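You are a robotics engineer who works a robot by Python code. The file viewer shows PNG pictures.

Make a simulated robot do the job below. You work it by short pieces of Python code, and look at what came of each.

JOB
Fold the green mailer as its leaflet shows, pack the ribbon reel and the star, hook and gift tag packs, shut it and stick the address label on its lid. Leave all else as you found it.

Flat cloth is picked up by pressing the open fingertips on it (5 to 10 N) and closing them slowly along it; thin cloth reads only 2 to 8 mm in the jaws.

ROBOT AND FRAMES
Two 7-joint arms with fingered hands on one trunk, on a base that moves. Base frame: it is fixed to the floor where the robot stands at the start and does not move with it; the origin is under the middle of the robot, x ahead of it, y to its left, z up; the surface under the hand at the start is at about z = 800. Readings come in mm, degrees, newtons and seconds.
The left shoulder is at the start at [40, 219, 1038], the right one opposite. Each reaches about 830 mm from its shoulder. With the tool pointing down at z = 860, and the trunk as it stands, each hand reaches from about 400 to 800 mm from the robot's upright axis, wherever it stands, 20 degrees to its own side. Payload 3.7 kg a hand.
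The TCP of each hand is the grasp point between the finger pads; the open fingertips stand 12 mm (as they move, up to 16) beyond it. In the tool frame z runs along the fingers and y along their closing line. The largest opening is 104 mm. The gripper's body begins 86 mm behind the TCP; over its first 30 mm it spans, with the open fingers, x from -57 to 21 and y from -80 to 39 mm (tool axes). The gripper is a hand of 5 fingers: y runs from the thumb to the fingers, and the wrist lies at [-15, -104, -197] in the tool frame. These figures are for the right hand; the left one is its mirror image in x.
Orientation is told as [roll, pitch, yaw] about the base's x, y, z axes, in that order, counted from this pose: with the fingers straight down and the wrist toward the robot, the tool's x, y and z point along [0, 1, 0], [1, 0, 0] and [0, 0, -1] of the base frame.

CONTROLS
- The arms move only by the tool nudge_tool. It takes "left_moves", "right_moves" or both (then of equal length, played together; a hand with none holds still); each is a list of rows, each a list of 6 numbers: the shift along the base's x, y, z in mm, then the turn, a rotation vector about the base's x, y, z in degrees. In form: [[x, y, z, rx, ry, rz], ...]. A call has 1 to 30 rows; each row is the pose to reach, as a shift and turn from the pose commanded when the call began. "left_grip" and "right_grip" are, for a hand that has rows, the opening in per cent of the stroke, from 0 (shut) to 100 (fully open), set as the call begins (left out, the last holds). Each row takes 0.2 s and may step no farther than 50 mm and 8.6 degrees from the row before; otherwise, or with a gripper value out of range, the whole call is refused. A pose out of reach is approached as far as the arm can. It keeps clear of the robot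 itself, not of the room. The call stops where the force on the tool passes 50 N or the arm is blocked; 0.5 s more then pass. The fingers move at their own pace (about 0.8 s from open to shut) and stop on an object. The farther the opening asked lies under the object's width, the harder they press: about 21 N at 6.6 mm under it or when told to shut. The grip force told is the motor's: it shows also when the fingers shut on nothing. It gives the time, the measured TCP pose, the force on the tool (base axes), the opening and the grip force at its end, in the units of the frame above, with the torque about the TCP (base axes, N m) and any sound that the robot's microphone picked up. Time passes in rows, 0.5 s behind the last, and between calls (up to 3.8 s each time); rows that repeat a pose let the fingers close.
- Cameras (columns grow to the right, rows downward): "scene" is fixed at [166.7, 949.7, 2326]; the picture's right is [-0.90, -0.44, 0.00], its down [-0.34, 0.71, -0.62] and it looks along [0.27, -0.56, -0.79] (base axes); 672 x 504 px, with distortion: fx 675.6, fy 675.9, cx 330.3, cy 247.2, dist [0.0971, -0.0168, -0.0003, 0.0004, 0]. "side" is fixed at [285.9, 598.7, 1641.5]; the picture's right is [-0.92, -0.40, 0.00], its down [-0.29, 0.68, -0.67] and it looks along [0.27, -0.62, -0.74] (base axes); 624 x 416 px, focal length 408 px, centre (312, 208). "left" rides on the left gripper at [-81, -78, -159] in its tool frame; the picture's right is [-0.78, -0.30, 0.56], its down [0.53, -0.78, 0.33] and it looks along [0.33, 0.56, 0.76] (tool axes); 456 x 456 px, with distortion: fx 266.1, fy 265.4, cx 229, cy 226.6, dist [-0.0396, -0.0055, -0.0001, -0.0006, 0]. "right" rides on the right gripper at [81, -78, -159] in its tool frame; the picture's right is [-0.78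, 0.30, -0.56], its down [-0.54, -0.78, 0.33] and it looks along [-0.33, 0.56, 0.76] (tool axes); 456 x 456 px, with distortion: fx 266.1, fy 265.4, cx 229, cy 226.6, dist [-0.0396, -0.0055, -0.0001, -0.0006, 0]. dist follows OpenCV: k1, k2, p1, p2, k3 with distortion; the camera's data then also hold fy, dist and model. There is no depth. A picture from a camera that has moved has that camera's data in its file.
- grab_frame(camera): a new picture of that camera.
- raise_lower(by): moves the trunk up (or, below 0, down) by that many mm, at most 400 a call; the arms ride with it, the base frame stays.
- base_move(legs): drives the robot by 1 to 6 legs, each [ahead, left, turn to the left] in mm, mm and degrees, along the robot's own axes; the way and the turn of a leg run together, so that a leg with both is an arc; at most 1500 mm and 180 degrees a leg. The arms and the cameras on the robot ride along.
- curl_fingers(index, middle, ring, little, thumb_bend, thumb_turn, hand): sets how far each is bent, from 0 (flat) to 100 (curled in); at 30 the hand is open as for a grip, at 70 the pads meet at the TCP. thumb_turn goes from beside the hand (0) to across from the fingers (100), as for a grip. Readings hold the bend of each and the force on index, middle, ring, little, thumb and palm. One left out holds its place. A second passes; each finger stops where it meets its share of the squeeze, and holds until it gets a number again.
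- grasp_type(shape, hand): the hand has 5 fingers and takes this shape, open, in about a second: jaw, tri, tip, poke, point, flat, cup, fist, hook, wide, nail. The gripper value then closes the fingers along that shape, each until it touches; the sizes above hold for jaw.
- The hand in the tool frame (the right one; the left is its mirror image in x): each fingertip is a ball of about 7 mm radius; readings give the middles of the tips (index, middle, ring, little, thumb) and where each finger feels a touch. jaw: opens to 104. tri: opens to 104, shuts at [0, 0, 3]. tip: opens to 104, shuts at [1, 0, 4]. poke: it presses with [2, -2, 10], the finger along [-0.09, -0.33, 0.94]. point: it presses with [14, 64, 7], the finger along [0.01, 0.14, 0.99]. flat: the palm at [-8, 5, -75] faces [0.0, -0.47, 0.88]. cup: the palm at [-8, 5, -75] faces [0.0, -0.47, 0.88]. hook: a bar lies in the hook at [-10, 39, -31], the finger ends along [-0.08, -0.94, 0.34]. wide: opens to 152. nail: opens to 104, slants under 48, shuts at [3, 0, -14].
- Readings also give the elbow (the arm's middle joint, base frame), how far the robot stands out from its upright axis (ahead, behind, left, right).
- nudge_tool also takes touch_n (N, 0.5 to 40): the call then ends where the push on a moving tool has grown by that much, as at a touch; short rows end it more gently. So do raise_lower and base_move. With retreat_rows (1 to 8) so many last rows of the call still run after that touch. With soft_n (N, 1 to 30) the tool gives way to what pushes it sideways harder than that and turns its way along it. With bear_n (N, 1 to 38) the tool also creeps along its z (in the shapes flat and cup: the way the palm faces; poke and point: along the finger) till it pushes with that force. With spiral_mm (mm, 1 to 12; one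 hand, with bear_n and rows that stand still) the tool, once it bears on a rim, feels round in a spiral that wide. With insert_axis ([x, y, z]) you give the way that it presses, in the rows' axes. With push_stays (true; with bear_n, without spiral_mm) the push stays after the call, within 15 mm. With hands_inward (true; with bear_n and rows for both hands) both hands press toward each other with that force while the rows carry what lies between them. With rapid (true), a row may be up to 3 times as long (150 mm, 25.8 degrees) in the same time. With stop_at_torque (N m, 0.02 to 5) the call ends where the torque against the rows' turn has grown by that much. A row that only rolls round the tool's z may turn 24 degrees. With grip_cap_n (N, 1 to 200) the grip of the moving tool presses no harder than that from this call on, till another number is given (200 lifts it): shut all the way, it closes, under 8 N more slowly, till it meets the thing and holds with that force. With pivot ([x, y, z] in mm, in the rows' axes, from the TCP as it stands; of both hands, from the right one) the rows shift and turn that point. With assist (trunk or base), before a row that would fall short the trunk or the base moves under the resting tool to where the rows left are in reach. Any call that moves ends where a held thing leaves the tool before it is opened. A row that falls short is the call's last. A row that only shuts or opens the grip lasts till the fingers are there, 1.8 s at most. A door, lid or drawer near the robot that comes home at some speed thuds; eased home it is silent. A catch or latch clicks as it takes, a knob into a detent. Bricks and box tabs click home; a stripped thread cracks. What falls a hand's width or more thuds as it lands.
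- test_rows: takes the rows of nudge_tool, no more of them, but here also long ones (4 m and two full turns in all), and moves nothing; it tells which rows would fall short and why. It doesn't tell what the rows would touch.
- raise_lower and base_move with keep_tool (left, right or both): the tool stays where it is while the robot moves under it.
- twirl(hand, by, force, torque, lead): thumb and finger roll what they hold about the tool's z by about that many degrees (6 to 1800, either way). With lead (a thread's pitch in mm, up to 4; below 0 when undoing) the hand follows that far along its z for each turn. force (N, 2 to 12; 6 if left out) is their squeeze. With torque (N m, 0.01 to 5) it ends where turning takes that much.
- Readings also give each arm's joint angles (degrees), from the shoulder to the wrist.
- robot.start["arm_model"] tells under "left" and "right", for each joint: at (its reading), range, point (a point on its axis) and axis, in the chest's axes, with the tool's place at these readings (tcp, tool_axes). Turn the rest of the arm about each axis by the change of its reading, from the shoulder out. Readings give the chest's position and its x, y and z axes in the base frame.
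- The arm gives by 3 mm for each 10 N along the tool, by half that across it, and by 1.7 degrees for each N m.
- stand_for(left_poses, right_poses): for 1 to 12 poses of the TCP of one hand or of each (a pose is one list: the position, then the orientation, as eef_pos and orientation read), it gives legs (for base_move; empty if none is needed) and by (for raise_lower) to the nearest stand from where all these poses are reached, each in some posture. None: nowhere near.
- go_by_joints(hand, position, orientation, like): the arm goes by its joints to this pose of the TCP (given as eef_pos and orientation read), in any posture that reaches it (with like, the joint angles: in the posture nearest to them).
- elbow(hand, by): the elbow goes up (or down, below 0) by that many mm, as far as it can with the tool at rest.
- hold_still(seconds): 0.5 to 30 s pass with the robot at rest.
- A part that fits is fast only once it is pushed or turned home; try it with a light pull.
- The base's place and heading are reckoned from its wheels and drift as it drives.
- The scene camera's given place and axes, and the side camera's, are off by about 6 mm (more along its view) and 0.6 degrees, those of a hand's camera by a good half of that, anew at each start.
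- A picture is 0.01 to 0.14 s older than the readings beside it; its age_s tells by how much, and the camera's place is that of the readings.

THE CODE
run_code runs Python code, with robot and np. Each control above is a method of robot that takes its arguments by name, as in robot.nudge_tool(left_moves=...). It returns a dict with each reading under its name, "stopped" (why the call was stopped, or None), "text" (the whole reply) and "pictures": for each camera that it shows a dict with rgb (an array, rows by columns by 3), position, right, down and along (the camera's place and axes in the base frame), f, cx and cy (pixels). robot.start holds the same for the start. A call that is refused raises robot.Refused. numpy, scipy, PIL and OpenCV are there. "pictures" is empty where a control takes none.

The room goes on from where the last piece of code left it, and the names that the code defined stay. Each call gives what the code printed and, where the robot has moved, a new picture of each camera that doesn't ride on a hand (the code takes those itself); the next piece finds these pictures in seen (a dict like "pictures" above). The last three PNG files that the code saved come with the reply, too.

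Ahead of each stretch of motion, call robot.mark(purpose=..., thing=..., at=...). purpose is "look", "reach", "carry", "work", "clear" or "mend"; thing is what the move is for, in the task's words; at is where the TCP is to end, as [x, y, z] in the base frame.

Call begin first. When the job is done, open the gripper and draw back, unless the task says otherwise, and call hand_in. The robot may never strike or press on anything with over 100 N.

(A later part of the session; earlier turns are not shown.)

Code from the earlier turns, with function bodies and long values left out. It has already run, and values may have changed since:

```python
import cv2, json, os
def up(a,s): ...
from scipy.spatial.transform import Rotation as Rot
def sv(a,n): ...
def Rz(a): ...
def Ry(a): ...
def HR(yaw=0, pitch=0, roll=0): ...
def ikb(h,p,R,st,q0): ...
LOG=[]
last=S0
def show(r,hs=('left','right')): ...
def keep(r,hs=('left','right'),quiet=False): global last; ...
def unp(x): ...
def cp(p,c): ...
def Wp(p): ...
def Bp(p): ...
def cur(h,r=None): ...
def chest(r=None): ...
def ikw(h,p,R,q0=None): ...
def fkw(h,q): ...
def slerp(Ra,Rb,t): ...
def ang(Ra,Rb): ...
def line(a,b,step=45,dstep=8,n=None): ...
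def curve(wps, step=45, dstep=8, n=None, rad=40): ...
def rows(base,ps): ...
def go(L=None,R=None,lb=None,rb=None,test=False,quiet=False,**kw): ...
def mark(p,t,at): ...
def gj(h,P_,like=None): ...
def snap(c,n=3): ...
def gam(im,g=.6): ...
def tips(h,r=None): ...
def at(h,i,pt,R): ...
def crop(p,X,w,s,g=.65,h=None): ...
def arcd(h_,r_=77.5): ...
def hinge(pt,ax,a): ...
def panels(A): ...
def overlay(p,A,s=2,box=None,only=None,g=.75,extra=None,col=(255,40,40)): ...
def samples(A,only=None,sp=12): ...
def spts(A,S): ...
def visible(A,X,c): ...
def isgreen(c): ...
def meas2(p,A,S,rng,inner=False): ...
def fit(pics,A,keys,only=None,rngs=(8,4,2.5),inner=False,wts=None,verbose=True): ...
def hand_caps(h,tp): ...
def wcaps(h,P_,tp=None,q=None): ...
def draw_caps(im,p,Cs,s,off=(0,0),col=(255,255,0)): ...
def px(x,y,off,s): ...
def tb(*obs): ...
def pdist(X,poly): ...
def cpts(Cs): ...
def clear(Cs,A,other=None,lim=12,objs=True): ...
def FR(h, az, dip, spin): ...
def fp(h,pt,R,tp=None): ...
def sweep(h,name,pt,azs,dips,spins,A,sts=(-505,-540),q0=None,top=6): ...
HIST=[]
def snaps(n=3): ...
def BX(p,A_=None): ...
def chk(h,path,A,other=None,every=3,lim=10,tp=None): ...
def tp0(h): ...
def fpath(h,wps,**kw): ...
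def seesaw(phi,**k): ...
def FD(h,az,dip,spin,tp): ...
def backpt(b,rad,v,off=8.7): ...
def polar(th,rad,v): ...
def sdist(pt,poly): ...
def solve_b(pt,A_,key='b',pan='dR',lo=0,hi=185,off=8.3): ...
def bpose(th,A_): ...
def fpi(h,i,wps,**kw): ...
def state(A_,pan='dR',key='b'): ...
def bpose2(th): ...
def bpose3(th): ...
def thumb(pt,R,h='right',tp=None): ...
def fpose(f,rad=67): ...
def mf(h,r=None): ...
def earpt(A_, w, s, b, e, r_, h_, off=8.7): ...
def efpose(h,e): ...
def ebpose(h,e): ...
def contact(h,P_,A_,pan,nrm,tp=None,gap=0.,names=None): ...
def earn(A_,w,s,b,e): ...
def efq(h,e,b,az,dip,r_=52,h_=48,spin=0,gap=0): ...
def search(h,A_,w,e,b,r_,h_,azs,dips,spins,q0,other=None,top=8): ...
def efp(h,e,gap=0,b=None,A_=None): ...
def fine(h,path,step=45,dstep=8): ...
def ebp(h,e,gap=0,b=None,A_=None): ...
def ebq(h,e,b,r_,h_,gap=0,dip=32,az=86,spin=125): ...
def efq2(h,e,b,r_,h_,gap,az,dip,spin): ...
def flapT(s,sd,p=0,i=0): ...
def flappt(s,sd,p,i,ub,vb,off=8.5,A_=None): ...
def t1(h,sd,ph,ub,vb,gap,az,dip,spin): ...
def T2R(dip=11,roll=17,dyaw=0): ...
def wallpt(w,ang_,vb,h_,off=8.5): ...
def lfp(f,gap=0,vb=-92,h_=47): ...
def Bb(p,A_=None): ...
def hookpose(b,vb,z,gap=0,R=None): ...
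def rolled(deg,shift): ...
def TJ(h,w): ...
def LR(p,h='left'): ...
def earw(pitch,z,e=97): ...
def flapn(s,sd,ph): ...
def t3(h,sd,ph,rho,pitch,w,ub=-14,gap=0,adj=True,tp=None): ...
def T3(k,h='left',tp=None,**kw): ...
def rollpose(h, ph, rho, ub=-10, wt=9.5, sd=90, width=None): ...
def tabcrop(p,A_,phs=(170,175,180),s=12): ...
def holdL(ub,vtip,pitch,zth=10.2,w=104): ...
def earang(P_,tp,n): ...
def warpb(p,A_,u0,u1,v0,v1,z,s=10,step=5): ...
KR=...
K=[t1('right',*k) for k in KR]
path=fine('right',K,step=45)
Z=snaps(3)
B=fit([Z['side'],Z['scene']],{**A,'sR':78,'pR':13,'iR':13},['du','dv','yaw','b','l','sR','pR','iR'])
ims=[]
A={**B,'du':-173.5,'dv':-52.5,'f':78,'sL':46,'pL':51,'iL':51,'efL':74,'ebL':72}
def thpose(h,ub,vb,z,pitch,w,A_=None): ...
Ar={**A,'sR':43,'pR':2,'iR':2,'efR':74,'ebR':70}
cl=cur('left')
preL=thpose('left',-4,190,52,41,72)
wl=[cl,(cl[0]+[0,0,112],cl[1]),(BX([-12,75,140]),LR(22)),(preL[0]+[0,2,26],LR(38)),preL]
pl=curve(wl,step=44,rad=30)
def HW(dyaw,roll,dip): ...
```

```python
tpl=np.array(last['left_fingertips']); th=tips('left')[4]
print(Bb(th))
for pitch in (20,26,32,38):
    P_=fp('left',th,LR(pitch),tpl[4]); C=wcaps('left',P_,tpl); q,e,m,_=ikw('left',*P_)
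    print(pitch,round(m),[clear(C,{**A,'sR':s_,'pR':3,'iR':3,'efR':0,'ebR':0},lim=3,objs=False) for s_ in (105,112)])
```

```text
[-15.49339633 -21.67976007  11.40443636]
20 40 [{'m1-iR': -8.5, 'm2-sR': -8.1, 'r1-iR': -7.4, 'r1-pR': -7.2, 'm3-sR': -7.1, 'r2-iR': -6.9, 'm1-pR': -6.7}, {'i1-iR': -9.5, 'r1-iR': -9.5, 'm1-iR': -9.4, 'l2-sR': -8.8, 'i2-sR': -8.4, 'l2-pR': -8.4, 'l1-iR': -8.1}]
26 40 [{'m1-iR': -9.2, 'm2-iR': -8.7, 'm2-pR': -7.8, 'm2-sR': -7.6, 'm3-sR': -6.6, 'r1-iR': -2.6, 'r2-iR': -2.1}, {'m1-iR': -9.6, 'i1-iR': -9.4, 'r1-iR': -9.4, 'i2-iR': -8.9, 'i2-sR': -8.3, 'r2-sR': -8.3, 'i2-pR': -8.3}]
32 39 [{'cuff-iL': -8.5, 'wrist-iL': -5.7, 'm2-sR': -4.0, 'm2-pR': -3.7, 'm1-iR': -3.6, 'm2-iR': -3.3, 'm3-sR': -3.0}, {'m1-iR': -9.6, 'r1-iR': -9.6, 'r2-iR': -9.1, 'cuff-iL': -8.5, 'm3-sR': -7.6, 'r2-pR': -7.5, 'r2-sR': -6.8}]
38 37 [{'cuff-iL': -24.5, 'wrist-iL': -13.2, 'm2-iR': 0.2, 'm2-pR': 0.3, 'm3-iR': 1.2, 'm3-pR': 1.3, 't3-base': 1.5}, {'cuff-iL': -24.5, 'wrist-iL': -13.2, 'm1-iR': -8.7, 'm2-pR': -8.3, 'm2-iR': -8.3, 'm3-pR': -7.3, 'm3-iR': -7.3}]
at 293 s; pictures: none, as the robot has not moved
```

```python
def rp(ub,vb,z,az,dip,spin): return fp('right',BX([ub,vb,z]),FR('right',A['yaw']+az,dip,spin))
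cl=cur('left');cr=cur('right'); print(Bb(tips('right')[0]))
preL=thpose('left',-10,192,54,42,70)
wl=[cl,(cl[0]+[0,0,122],cl[1]),(BX([-12,85,156]),LR(24)),(preL[0]+[0,4,34],LR(39)),preL]
pl=[cl]*2+curve(wl,step=45,rad=30)
r1=rp(-36,-178,118,60,18,62); r2=rp(-14,-186,68,62,10,68)
pr=line(cr,r1,n=3)+line(r1,r2,n=4)
chk('right',pr,{**Ar,'sR':57},every=1,lim=10)
chk('left',pl,Ar,every=1,lim=10,tp=TJ('left',70))
print(go(L=pl,R=pr,test=True))
```

```text
[ -42.72560389 -131.73435958  142.24796669]
r 0 [-219. -202.  132.] e0 m18 [-10, 13, -5, 126, 30, -9, 39] {'r1-iR': -9.2, 'r2-iR': -8.7, 'r3-iR': -7.3, 'm1-iR': 0.8, 'm3-iR': 2.5, 'l2-iR': 4.2, 'l3-iR': 5.2}
r 1 [-217. -217.  125.] e0 m20 [-11, 15, -4, 124, 31, -6, 44] {'m2-iR': -9.0, 'm3-iR': -8.0, 'm1-iR': -6.4, 't3-iR': -1.1, 'i1-iR': -0.8, 'i2-iR': -0.3, 'r2-iR': 5.3}
r 2 [-215. -233.  117.] e0 m22 [-11, 17, -3, 122, 33, -3, 46] {'t2-iR': -9.5, 'i2-iR': -9.0, 't3-iR': -7.8, 'i3-iR': -5.7, 'i1-iR': 2.4, 'm2-iR': 6.6, 'm3-iR': 7.6}
r 3 [-209. -235.  104.] e0 m26 [-11, 18, -4, 118, 34, 1, 47] {'i3-iR': -8.2, 't2-iR': -5.4, 't3-iR': -3.6, 'i2-iR': -3.2}
r 4 [-204. -237.   92.] e0 m29 [-10, 18, -6, 115, 37, 4, 47] {'i3-iR': -4.3, 't2-iR': 2.3, 't3-iR': 4.1, 'i2-iR': 5.3}
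r 5 [-198. -239.   79.] e0 m32 [-10, 20, -8, 112, 41, 8, 46] {'i3-iR': 3.6, 't2-iR': 10.0}
r 6 [-193. -241.   66.] e0 m36 [-8, 21, -10, 108, 45, 12, 45] {}
l 0 [-191. -116.   18.] e0 m38 [65, 15, -65, 74, 89, -67, -43] {'t3-base': -0.8, 't3-table': 1.9, 'm3-base': 4.5, 'i3-base': 5.2, 'm3-table': 7.2, 'i3-table': 7.9, 'r3-base': 8.6}
l 1 [-191. -116.   18.] e0 m38 [65, 15, -65, 74, 90, -67, -43] {'t3-base': -0.8, 't3-table': 1.9, 'm3-base': 4.5, 'i3-base': 5.2, 'm3-table': 7.2, 'i3-table': 7.9, 'r3-base': 8.6}
l 2 [-191. -116.   60.] e0 m38 [70, 15, -65, 76, 92, -69, -40] {}
l 3 [-191. -116.  102.] e0 m38 [75, 15, -65, 76, 95, -71, -37] {}
l 4 [-190. -102.  139.] e0 m41 [77, 18, -63, 78, 99, -73, -37] {}
l 5 [-188.  -60.  146.] e0 m41 [73, 24, -57, 81, 102, -74, -41] {}
l 6 [-186.  -19.  150.] e0 m39 [68, 29, -50, 82, 105, -76, -47] {}
l 7 [-184.   23.  153.] e0 m36 [62, 33, -42, 82, 109, -79, -52] {}
l 8 [-182.   64.  143.] e0 m32 [55, 35, -33, 78, 113, -83, -60] {}
l 9 [-180.  102.  124.] e0 m27 [49, 35, -25, 72, 116, -88, -68] {}
l 10 [-180.  111.   86.] e0 m24 [44, 32, -20, 66, 117, -91, -76] {'m3-iL': 5.3, 'i3-iL': 5.9, 'r3-iL': 9.4, 't3-sL': 9.8, 't3-pL': 9.8}
every row is in reach
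left fingertips at the last pose, as now bent (base frame): [[442.0, 163.0, 905.0], [458.0, 157.0, 905.0], [475.0, 157.0, 906.0], [491.0, 155.0, 919.0], [468.0, 219.0, 851.0]]
right fingertips at the last pose, as now bent (base frame): [[338.0, -138.0, 869.0], [294.0, -160.0, 854.0], [290.0, -167.0, 838.0], [286.0, -173.0, 826.0], [296.0, -152.0, 868.0]]
at 293 s; pictures: scene, side
```

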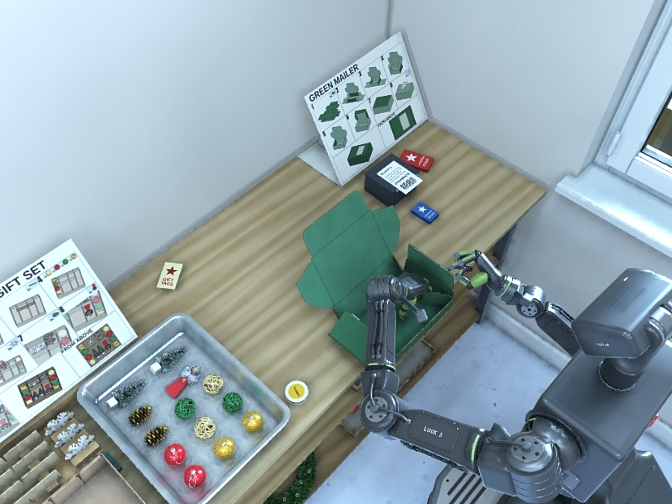

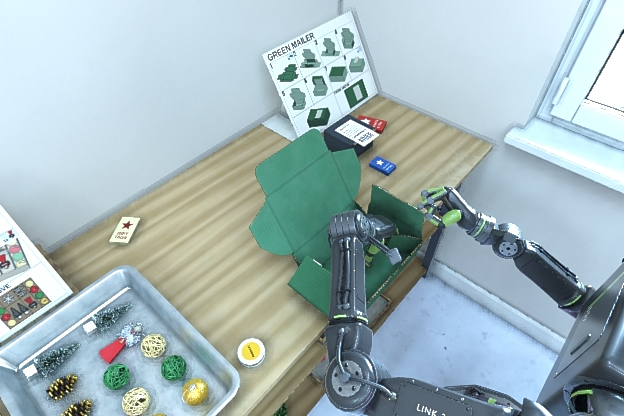

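```python
preL=thpose('left',-10,194,62,42,70)
wl=[cl,(cl[0]+[0,0,128],cl[1]),(BX([-12,85,162]),LR(24)),(preL[0]+[0,4,34],LR(39)),preL]
pl=[cl]*3+curve(wl,step=45,rad=30)
mark('mend','green mailer: left side wall that sprang open',preL[0])
r=go(L=pl,R=pr)
Z=snaps(3)
B=fit([Z['side'],Z['scene']],{**Ar,'sR':52},['du','dv','yaw','b','l','sR','sL','f'])
sv(np.hstack([overlay(Z['side'],B,4,(250,120,460,350)),overlay(Z['scene'],B,4,(290,180,500,410))]),'a.png')
sv(np.hstack([overlay(Z['left'],B,2),overlay(Z['right'],B,2)]),'c.png')
print(last.get('left_touch'),last.get('right_touch'))
```

```text
t 297.0 stopped: None
 l: p [-178.5  112.6   92.4] ypr [-91.3  42.4  -0.1] F [0.5 1.2 1.3] T [ 0.09 -0.    0.03] jaw w 72.1 ff [0.1, 0.0, 0.0, 0.0, 2.2, 0.0] q [47, 38, -31, 67, 127, -85, -78]
 r: p [-192.4 -241.4   66.3] ypr [-46.1  24.2  92.8] F [ 0.5 -0.9  0.5] T [-0.03  0.01 -0.02] poke w 0.0 ff [0.4, 0.0, 0.0, 0.1, 0.0, 0.1] q [-9, 22, -10, 109, 45, 12, 45]
  | left joints allow a turn about the tool's z of: [90.0, -240.0]
  | right joints allow a turn about the tool's z of: [30.0, -280.0]
fit {'du': (-163.2, 0.4), 'dv': (-39.0, 0.4), 'yaw': (-2.4, 0.1), 'b': (63.1, 1.0), 'l': (-6.5, 1.3), 'sR': (42.3, 0.9), 'sL': (19.5, 4.5), 'f': (69.3, 0.6)} n [123, 112] med 0.34
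[None, None, None, None, [-2.8, -50.1, 10.5]] [[6.3, 0.4, 6.8], None, None, None, None]
at 297 s; pictures: scene, side, a.png, c.png
```

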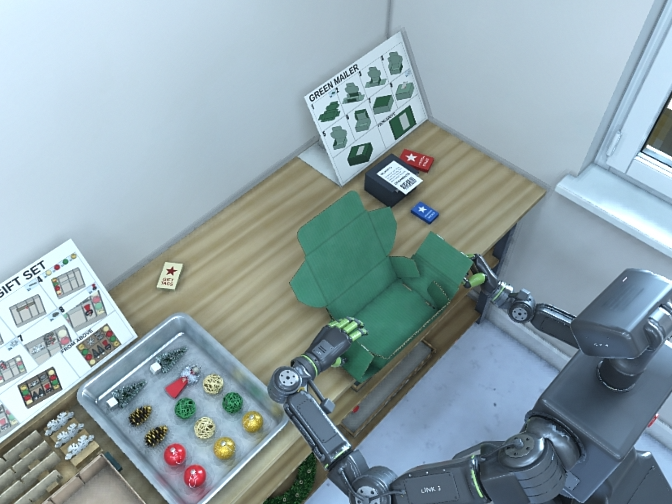

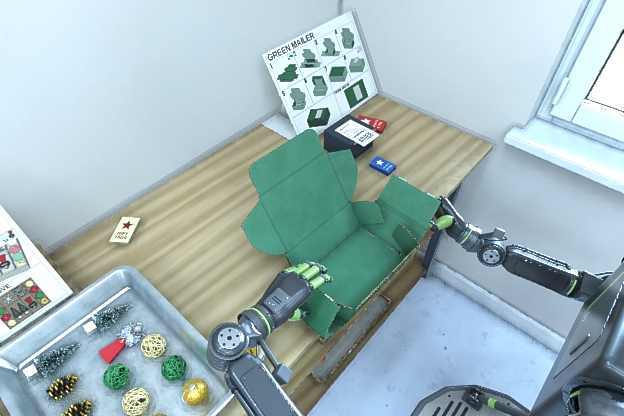

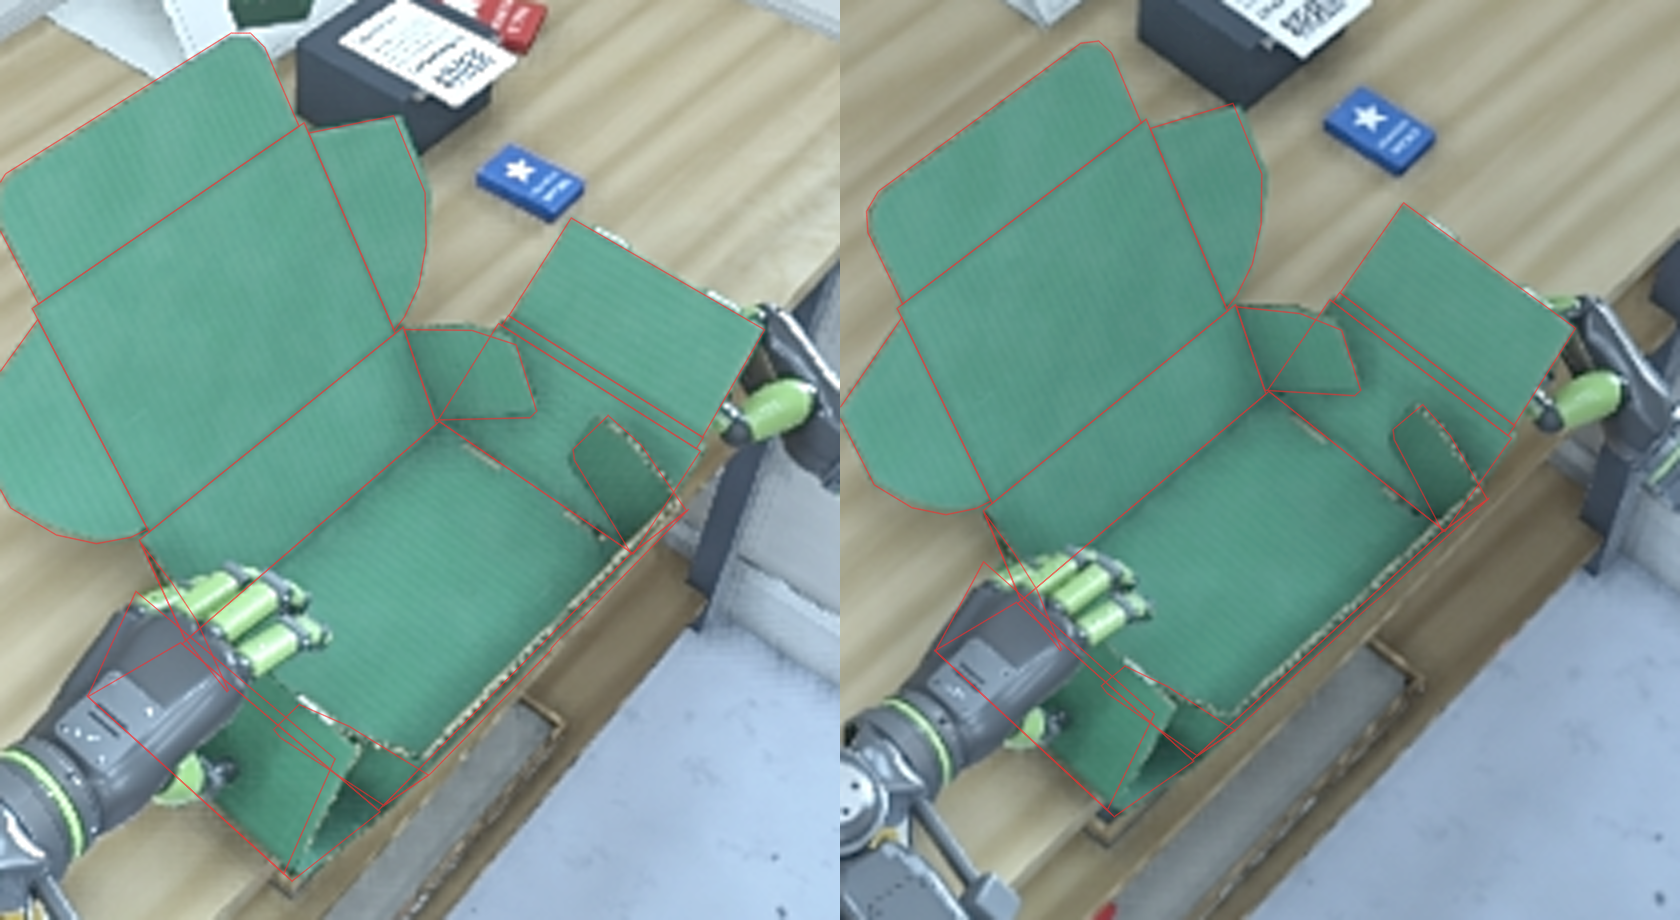

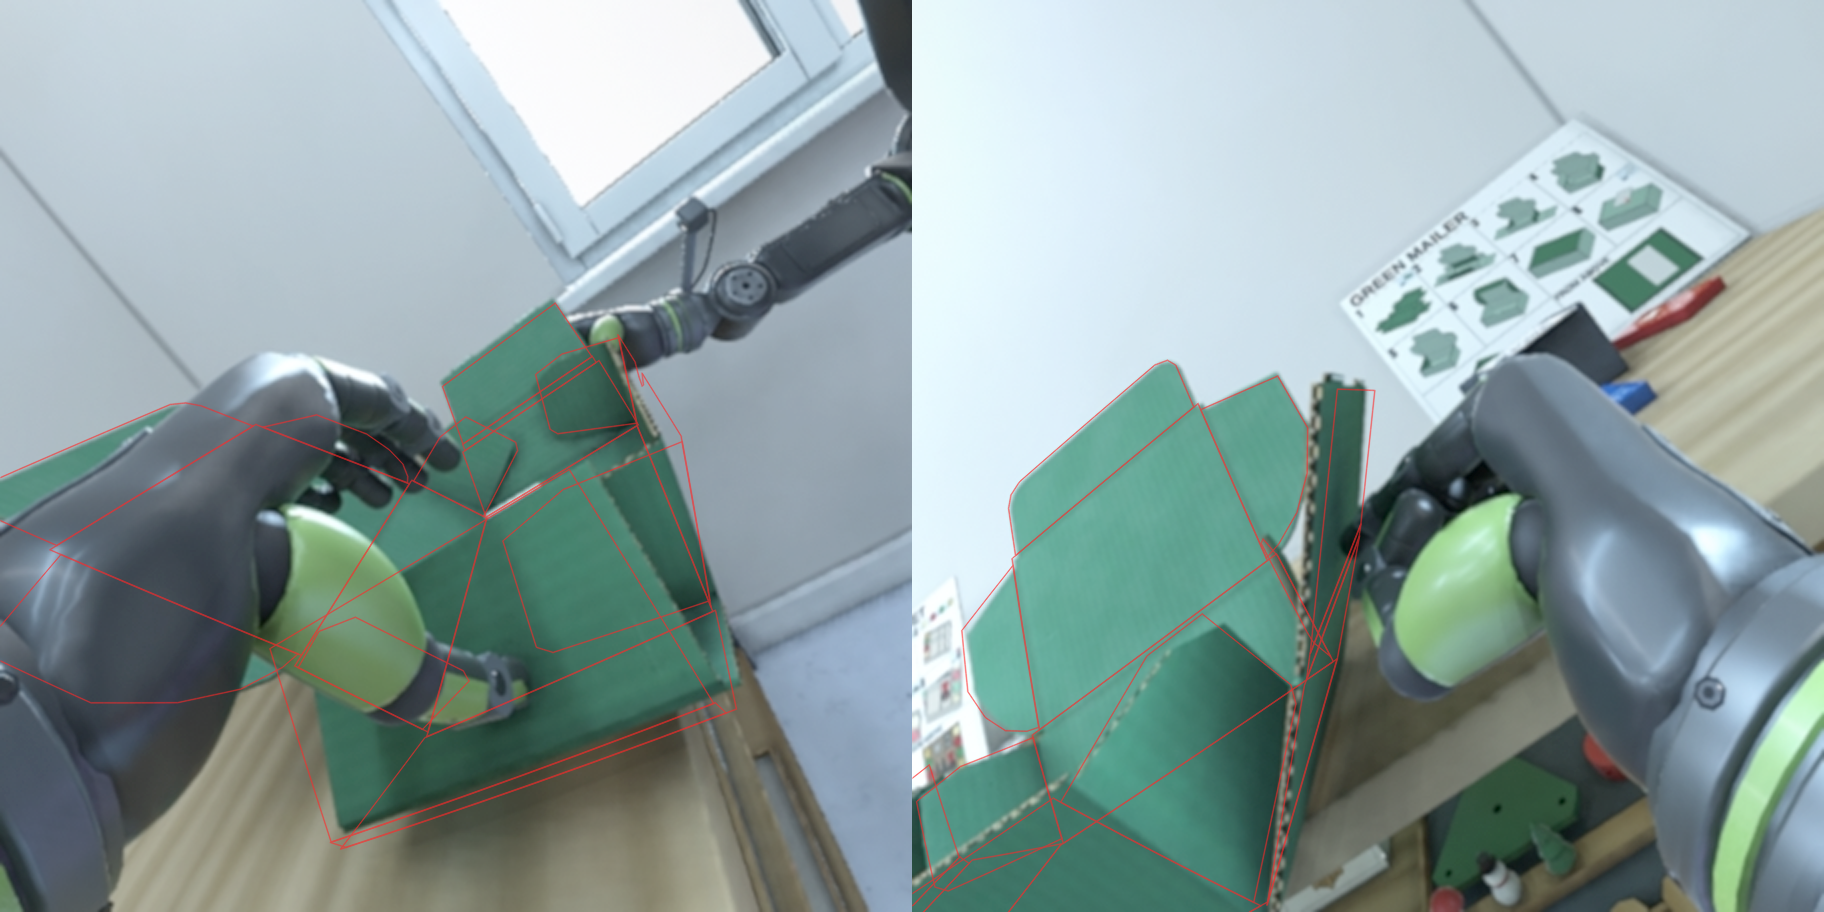

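```python
B=fit([Z['side'],Z['scene'],Z['left']],{**B,'sL':24,'pL':56,'iL':56},['du','dv','yaw','b','l','sR','sL','iL','f','efR','ebR','efL'])
A={**B}
print(Bb(tips('left')[4]),Bb(tips('left')[1]),Bb(tips('right')[0]))
cl=cur('left')
around=[cl,thpose('left',-16,200,60,44,72),thpose('left',-12,216,44,46,72),thpose('left',-12,212,25,47,72)]
pa=curve(around,step=22,rad=10)
chk('left',pa,{**A,'sL':30,'pL':53,'iL':53},every=1,lim=10,tp=TJ('left',72))
KLs=[(190,30,46),(172,42,43),(152,52,40),(132,56,36),(122,56,35),(112,55,34)]
pb=[thpose('left',-12,v,z,p,72) for v,z,p in KLs]
for P_,s_ in zip(pb,(30,46,66,88,98,108)):
    q,e,m,_=ikw('left',*P_); print(s_,round(m),clear(wcaps('left',P_,TJ('left',72),q),{**A,'sL':s_,'pL':50,'iL':50,'efL':0,'ebL':0},lim=8))
KRs=[(-186,67),(-168,67),(-150,67),(-132,66),(-118,65),(-105,64)]
pr=[rp(-12,v,z,64,10,68) for v,z in KRs]
for P_,s_ in zip(pr,(50,59,72,88,99,111)):
    q,e,m,_=ikw('right',*P_); print(s_,round(m),clear(wcaps('right',P_,None,q),{**A,'sR':s_,'pR':0,'iR':0,'efR':0,'ebR':0},lim=8))
sv(np.hstack([overlay(Z['left'],B,2),overlay(Z['side'],B,4,(250,122,460,350))]),'c.png')
```

```text
fit {'du': (-166.0, 0.3), 'dv': (-40.1, 0.3), 'yaw': (-2.4, 0.1), 'b': (58.1, 1.0), 'l': (-0.8, 1.3), 'sR': (45.5, 0.4), 'sL': (19.4, 0.3), 'iL': (59.4, 2.3), 'f': (71.5, 0.5), 'efR': (74.0, 9.0), 'ebR': (65.4, 2.8), 'efL': (75.0, 9.0)} n [133, 111, 58] med 0.23
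[-19.27862548 183.55252704  59.64463884] [ -7.34974374 117.31459629 118.5490386 ] [ -16.24800777 -199.99631434   69.03473124]
l 0 [-175.  132.   92.] e0 m20 [47, 33, -20, 61, 120, -95, -79] {'t3-pL': 7.1, 't3-iL': 7.1, 'm3-iL': 8.3, 'i3-iL': 8.8}
l 1 [-171.  146.   80.] e0 m17 [47, 32, -20, 54, 120, -98, -83] {'m3-iL': 7.5, 'i3-iL': 8.1}
l 2 [-170.  146.   60.] e0 m16 [47, 31, -19, 51, 119, -99, -87] {'wrist-tray': -7.2, 'm3-iL': -5.9, 'i3-iL': -5.2, 'r3-iL': -1.8, 'fore-tray': 4.9, 'cuff-tray': 5.6, 'm2-iL': 9.3}
30 20 {'i2-iL': -8.4, 'i3-iL': -7.4, 'l3-iL': -5.3, 'r3-iL': -3.5, 'r2-iL': -3.2, 'm2-iL': -0.4, 't3-sL': 0.6}
46 23 {'i3-iL': -7.7, 'r3-iL': -7.6, 'm3-iL': -5.7, 't3-sL': -0.2, 't3-pL': -0.2, 'i2-iL': 0.9, 'm2-iL': 2.1}
66 27 {'t3-sL': -0.4, 'm3-iL': 2.7, 'i3-iL': 3.4, 't3-pL': 3.8, 't2-sL': 5.0, 't2-pL': 5.0, 'r3-iL': 6.8}
88 30 {'t3-sL': 0.9}
98 31 {'t3-sL': 0.4}
108 33 {'t3-sL': -0.2}
50 37 {'i3-iR': -0.2, 'i3-pR': 3.9, 't2-iR': 7.4, 'i2-iR': 7.9}
59 37 {'t1-efR': -3.5, 'i3-pR': -1.1, 'i3-iR': -0.6, 'i3-sR': 0.7, 't2-efR': 5.1, 't2-pR': 6.1, 't2-sR': 6.3}
72 37 {'t1-efR': -10.6, 'i3-sR': 0.0, 'i3-pR': 0.9, 't2-efR': 5.1, 't2-sR': 6.3, 'i3-iR': 6.3, 'cuff-efR': 8.0}
88 35 {'t1-efR': -16.3, 'palm-efR': -6.1, 'cuff-efR': 0.9, 'i3-sR': 1.8, 't2-efR': 4.7, 't2-sR': 6.3, 'i3-pR': 6.4}
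99 33 {'t1-efR': -16.6, 'palm-efR': -12.1, 'cuff-efR': 0.2, 'i3-sR': 0.2, 't2-sR': 3.2, 't2-efR': 4.4, 't3-sR': 5.0}
111 31 {'t1-efR': -16.9, 'palm-efR': -11.8, 'cuff-efR': 0.5, 'i3-sR': 0.8, 't2-sR': 2.0, 't1-f': 3.3, 't3-sR': 3.8}
at 297 s; pictures: c.png
```

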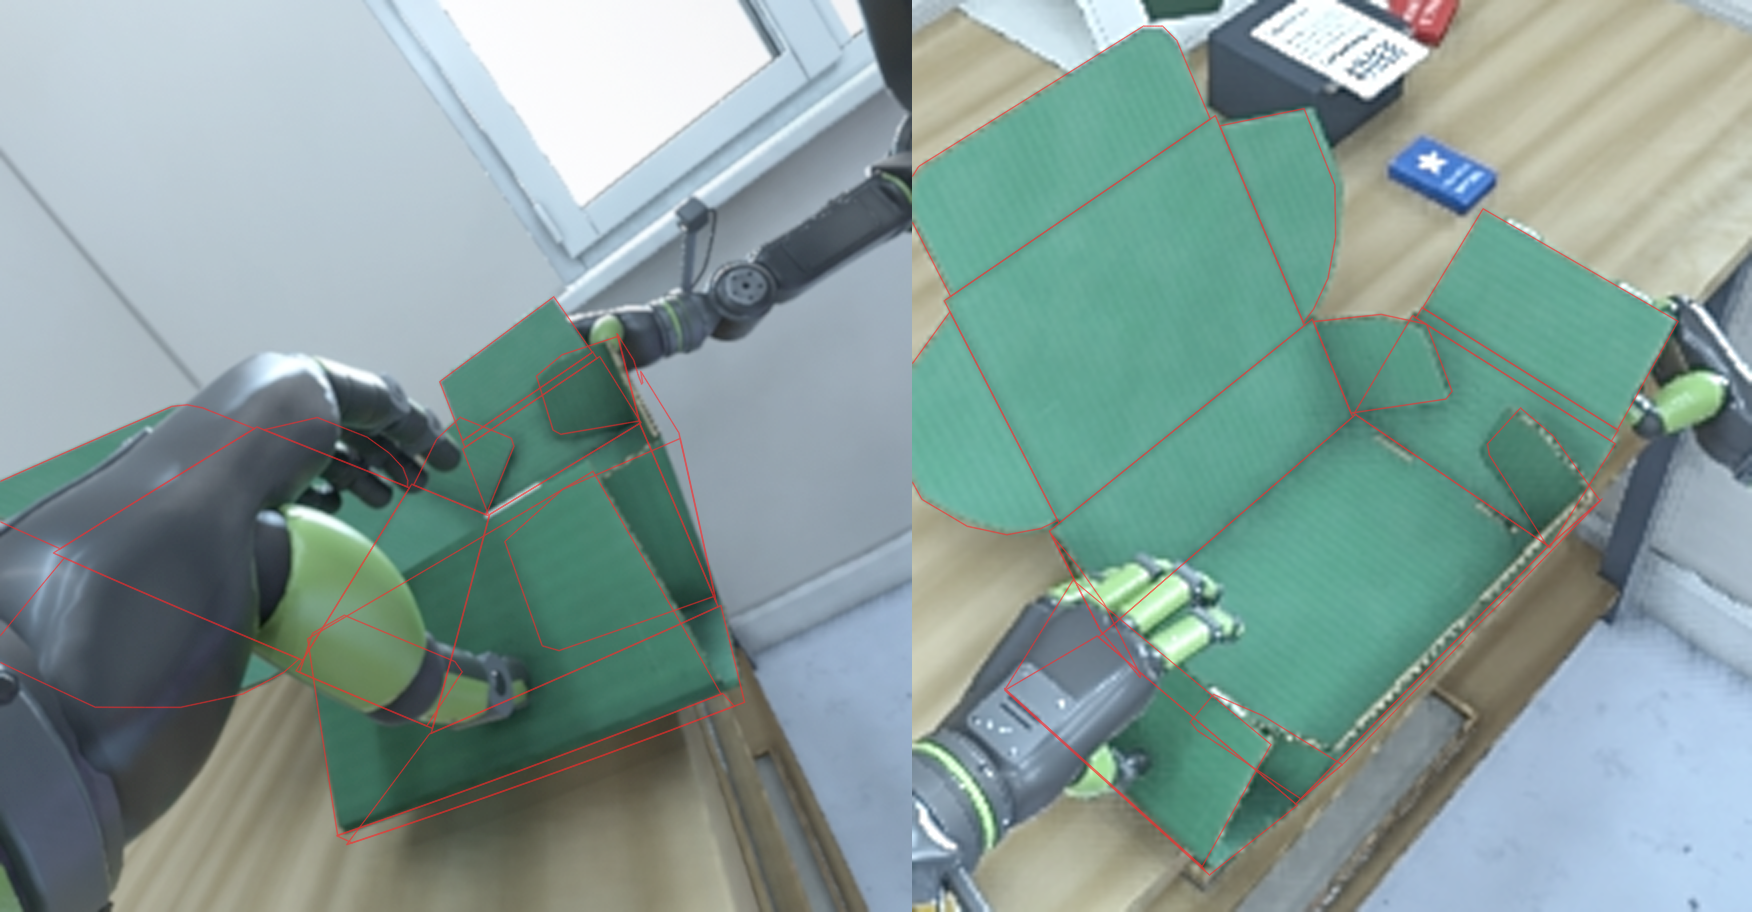

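```python
W_=100; tpW=TJ('left',W_)
around=[cl,thpose('left',-16,204,66,38,W_),thpose('left',-12,214,48,36,W_),thpose('left',-12,210,27,36,W_)]
pa=curve(around,step=20,rad=10)
chk('left',pa,{**A,'sL':29,'pL':53,'iL':53},every=1,lim=12,tp=tpW)
KLs=[(194,29,37),(174,42,37),(152,52,35),(132,56,32),(122,56,30),(112,55,29)]
pb=[thpose('left',-12,v,z,p,W_) for v,z,p in KLs]
for P_,s_ in zip(pb,(29,45,66,88,98,108)):
    q,e,m,_=ikw('left',*P_); print(s_,round(m),clear(wcaps('left',P_,tpW,q),{**A,'sL':s_,'pL':50,'iL':50,'efL':0,'ebL':0},lim=10))
print(go(L=pa+pb,R=[cur('right')]*len(pa)+pr,test=True))
```

```text
l 0 [-174.  123.   96.] e0 m24 [49, 35, -26, 65, 118, -91, -75] {}
l 1 [-171.  128.   80.] e0 m23 [49, 35, -27, 63, 117, -92, -78] {'i3-iL': 10.9, 'm3-iL': 11.2}
l 2 [-171.  125.   63.] e0 m24 [48, 34, -27, 62, 116, -91, -80] {'i2-iL': 0.6, 'i3-iL': 1.6, 'l3-iL': 3.0, 'r3-iL': 6.4, 'r2-iL': 7.1, 'm3-iL': 9.3, 'm2-iL': 9.9}
29 25 {'t3-sL': 1.3, 't3-pL': 1.3, 't3-iL': 2.9, 't2-pL': 5.1, 't2-iL': 5.1}
45 27 {'t3-sL': -4.0, 't3-pL': -4.0, 't2-pL': -0.7, 't2-iL': -0.7, 't3-iL': -0.2, 't2-sL': 2.5}
66 30 {'t3-sL': -1.4, 't3-pL': -1.3, 't2-sL': -0.6, 't2-pL': -0.6, 't2-iL': 2.6, 't3-iL': 4.4}
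88 33 {'t3-sL': 0.9, 't2-sL': 6.0, 't2-pL': 6.0, 't3-pL': 6.5}
98 34 {'t3-sL': 0.4, 't2-sL': 8.5, 't2-pL': 8.5, 't3-pL': 8.8}
108 35 {'t3-sL': -0.2}
every row is in reach
left fingertips at the last pose, as now bent (base frame): [[415.0, 71.0, 900.0], [430.0, 65.0, 900.0], [446.0, 61.0, 904.0], [463.0, 60.0, 916.0], [447.0, 141.0, 859.0]]
right fingertips at the last pose, as now bent (base frame): [[376.0, -51.0, 865.0], [332.0, -74.0, 850.0], [327.0, -81.0, 834.0], [324.0, -87.0, 822.0], [334.0, -67.0, 865.0]]
at 297 s; pictures: scene, side
```

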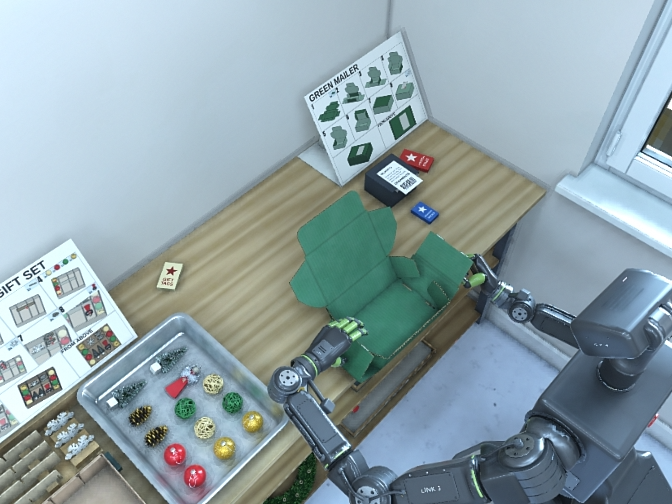

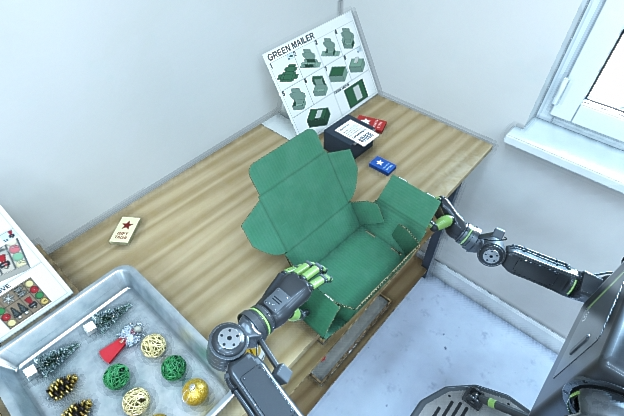

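```python
mark('mend','green mailer: push both side walls up',pb[3][0])
Lp=pa+[pb[0],pb[1],line(pb[1],pb[2],n=2)[0],pb[2],pb[3]]
Rp=[cur('right')]*len(pa)+[cur('right'),pr[0],pr[1],pr[2],pr[3]]
r=go(L=Lp,R=Rp,left_grip=96)
Z=snaps(3)
B=fit([Z['side'],Z['scene']],{**A,'sR':87,'sL':86,'pL':45,'iL':45,'efR':90,'ebR':90,'efL':90,'ebL':90},['du','dv','yaw','b','l','sR','sL','iL','f'])
sv(np.hstack([overlay(Z['side'],B,4,(250,120,460,350)),overlay(Z['scene'],B,4,(290,180,500,410))]),'a.png')
sv(np.hstack([overlay(Z['left'],B,2),overlay(Z['right'],B,2)]),'c.png')
print(last.get('left_touch'),last.get('right_touch'))
```

```text
t 299.2 stopped: None
 l: p [-174.6   45.6   86.4] ypr [-92.8  32.    0.2] F [ 0.5  1.7 -1.1] T [ 0.04 -0.01  0.  ] jaw w 94.7 ff [0.0, 0.0, 0.0, 0.0, 2.0, 0.0] q [53, 34, -39, 74, 116, -78, -69]
 r: p [-184.3 -174.4   63.3] ypr [-45.2  23.8  92.8] F [ 0.2 -2.   1. ] T [ 0.01 -0.04  0.  ] poke w 0.0 ff [1.8, 0.1, 0.0, 0.0, 0.1, 0.1] q [-6, 10, -14, 108, 41, 9, 38]
  | left joints allow a turn about the tool's z of: [110.0, -250.0]
  | right joints allow a turn about the tool's z of: [20.0, -270.0]
fit {'du': (-167.6, 0.3), 'dv': (-41.2, 0.3), 'yaw': (-1.8, 0.1), 'b': (53.3, 0.9), 'l': (1.4, 1.3), 'sR': (87.6, 0.2), 'sL': (66.7, 0.4), 'iL': (45.0, 9.0), 'f': (73.0, 0.3)} n [164, 143] med 0.28
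[None, None, None, None, [-0.3, -53.4, 4.2]] [[3.4, 1.3, 9.4], None, None, None, None]
at 299 s; pictures: scene, side, a.png, c.png
```

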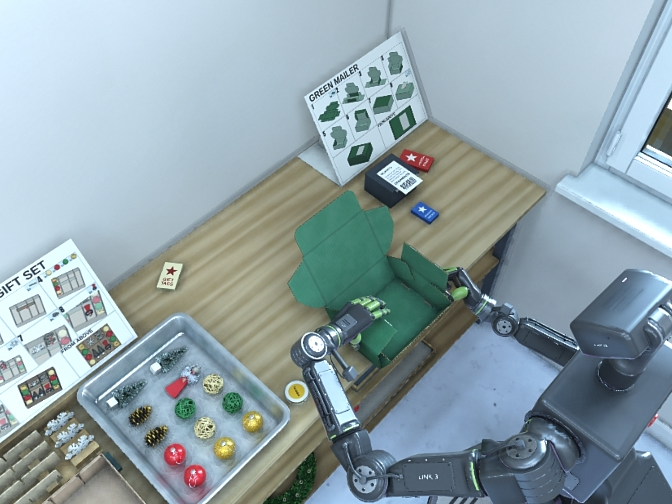

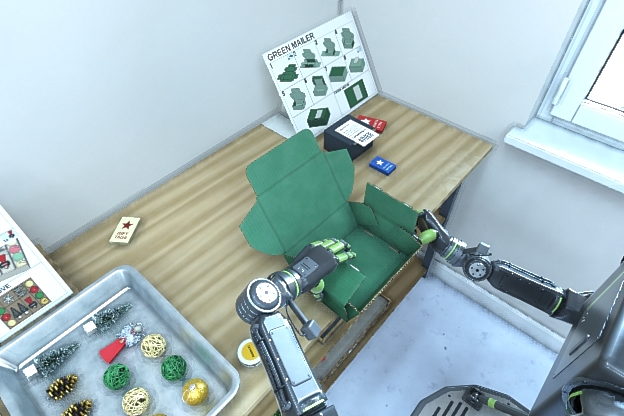

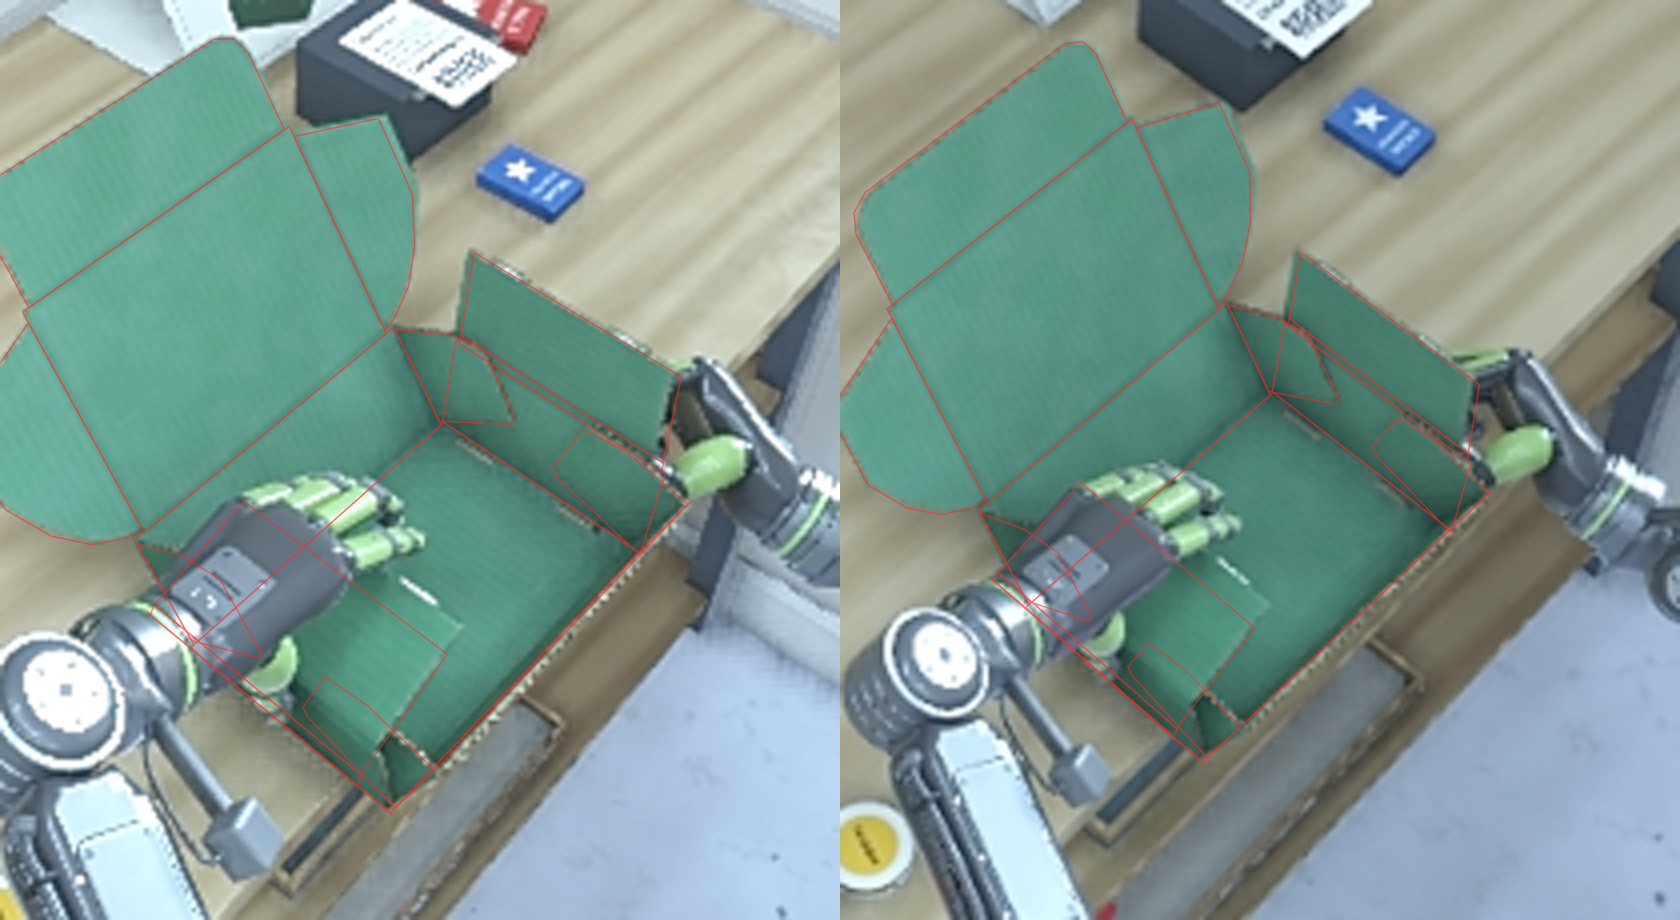

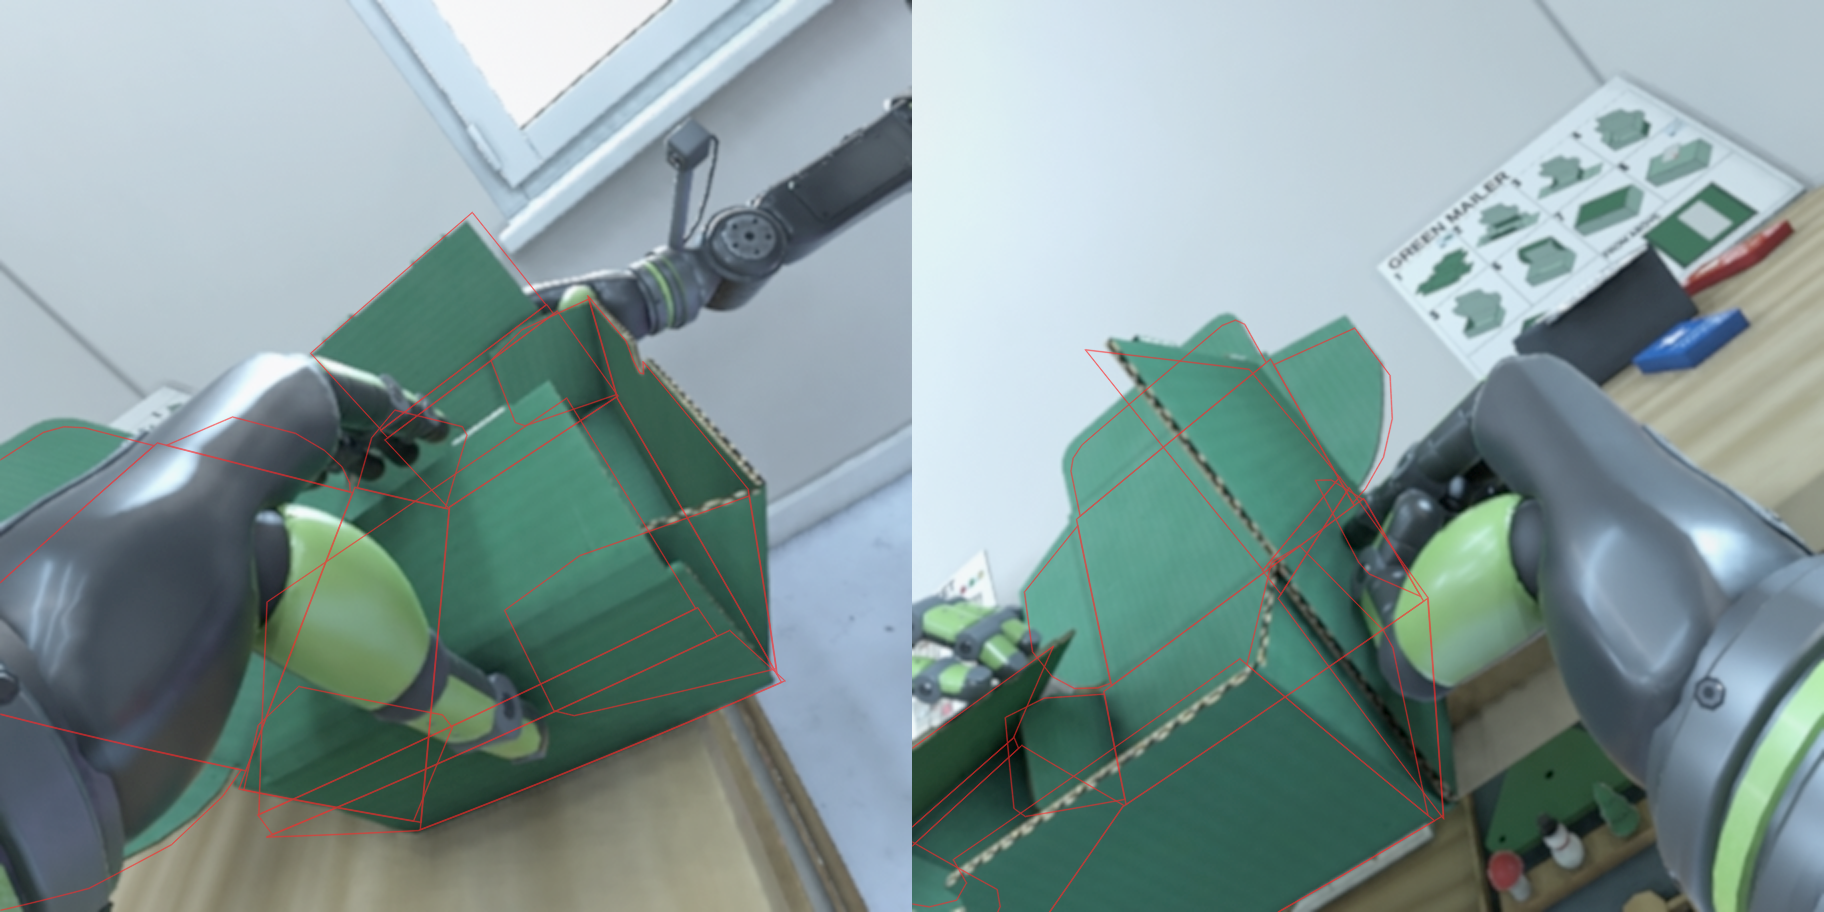

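```python
A={**B,'sL':84,'pL':40,'iL':40}
pb2=[thpose('left',-12,v,z,p,95) for v,z,p in [(124,55,31),(116,55,30),(109,54,29)]]
pr2=[rp(-12,v,z,64,10,68) for v,z in [(-121,66),(-111,65),(-102,64)]]
mark('work','green mailer: crease both side walls',pr2[-1][0])
r=go(L=pb2,R=pr2,touch_n=7)
Z=snaps(3)
B=fit([Z['side'],Z['scene']],{**A,'sR':108,'sL':100,'pL':35,'iL':35,'efR':125,'ebR':120,'efL':115,'ebL':110,'b':50,'f':68},['du','dv','yaw','b','l','sR','sL','iL','f'])
sv(np.hstack([overlay(Z['side'],B,4,(235,120,445,350)),overlay(Z['scene'],B,4,(275,180,485,410))]),'a.png')
sv(np.hstack([overlay(Z['left'],B,2),overlay(Z['right'],B,2)]),'c.png')
print(last.get('left_touch'),last.get('right_touch'))
```

```text
t 300.8 stopped: None
 l: p [-176.5   23.3   83.6] ypr [-91.4  28.7   0. ] F [1.3 6.6 1.5] T [0.22 0.01 0.02] jaw w 93.7 ff [0.0, 0.0, 0.0, 0.1, 7.2, 0.0] q [54, 34, -43, 78, 113, -74, -65]
 r: p [-185.  -148.6   63. ] ypr [-44.4  23.9  92.7] F [-1.4 -7.2 -0.7] T [-0.01  0.03  0.03] poke w 0.0 ff [6.3, 0.1, 0.0, 0.0, 1.0, 0.0] q [-6, 8, -15, 107, 40, 9, 37]
  | left joints allow a turn about the tool's z of: [110.0, -220.0]
  | right joints allow a turn about the tool's z of: [10.0, -270.0]
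fit {'du': (-176.1, 0.5), 'dv': (-37.2, 0.6), 'yaw': (-3.0, 0.2), 'b': (44.9, 1.3), 'l': (7.9, 1.6), 'sR': (107.9, 0.2), 'sL': (111.0, 8.5), 'iL': (29.2, 3.9), 'f': (71.5, 0.7)} n [139, 97] med 0.61
[None, None, None, None, [-0.1, -55.4, 5.3]] [[1.7, -0.2, 7.9], None, None, None, [-0.2, -49.9, -44.1]]
at 302 s; pictures: scene, side, a.png, c.png
```

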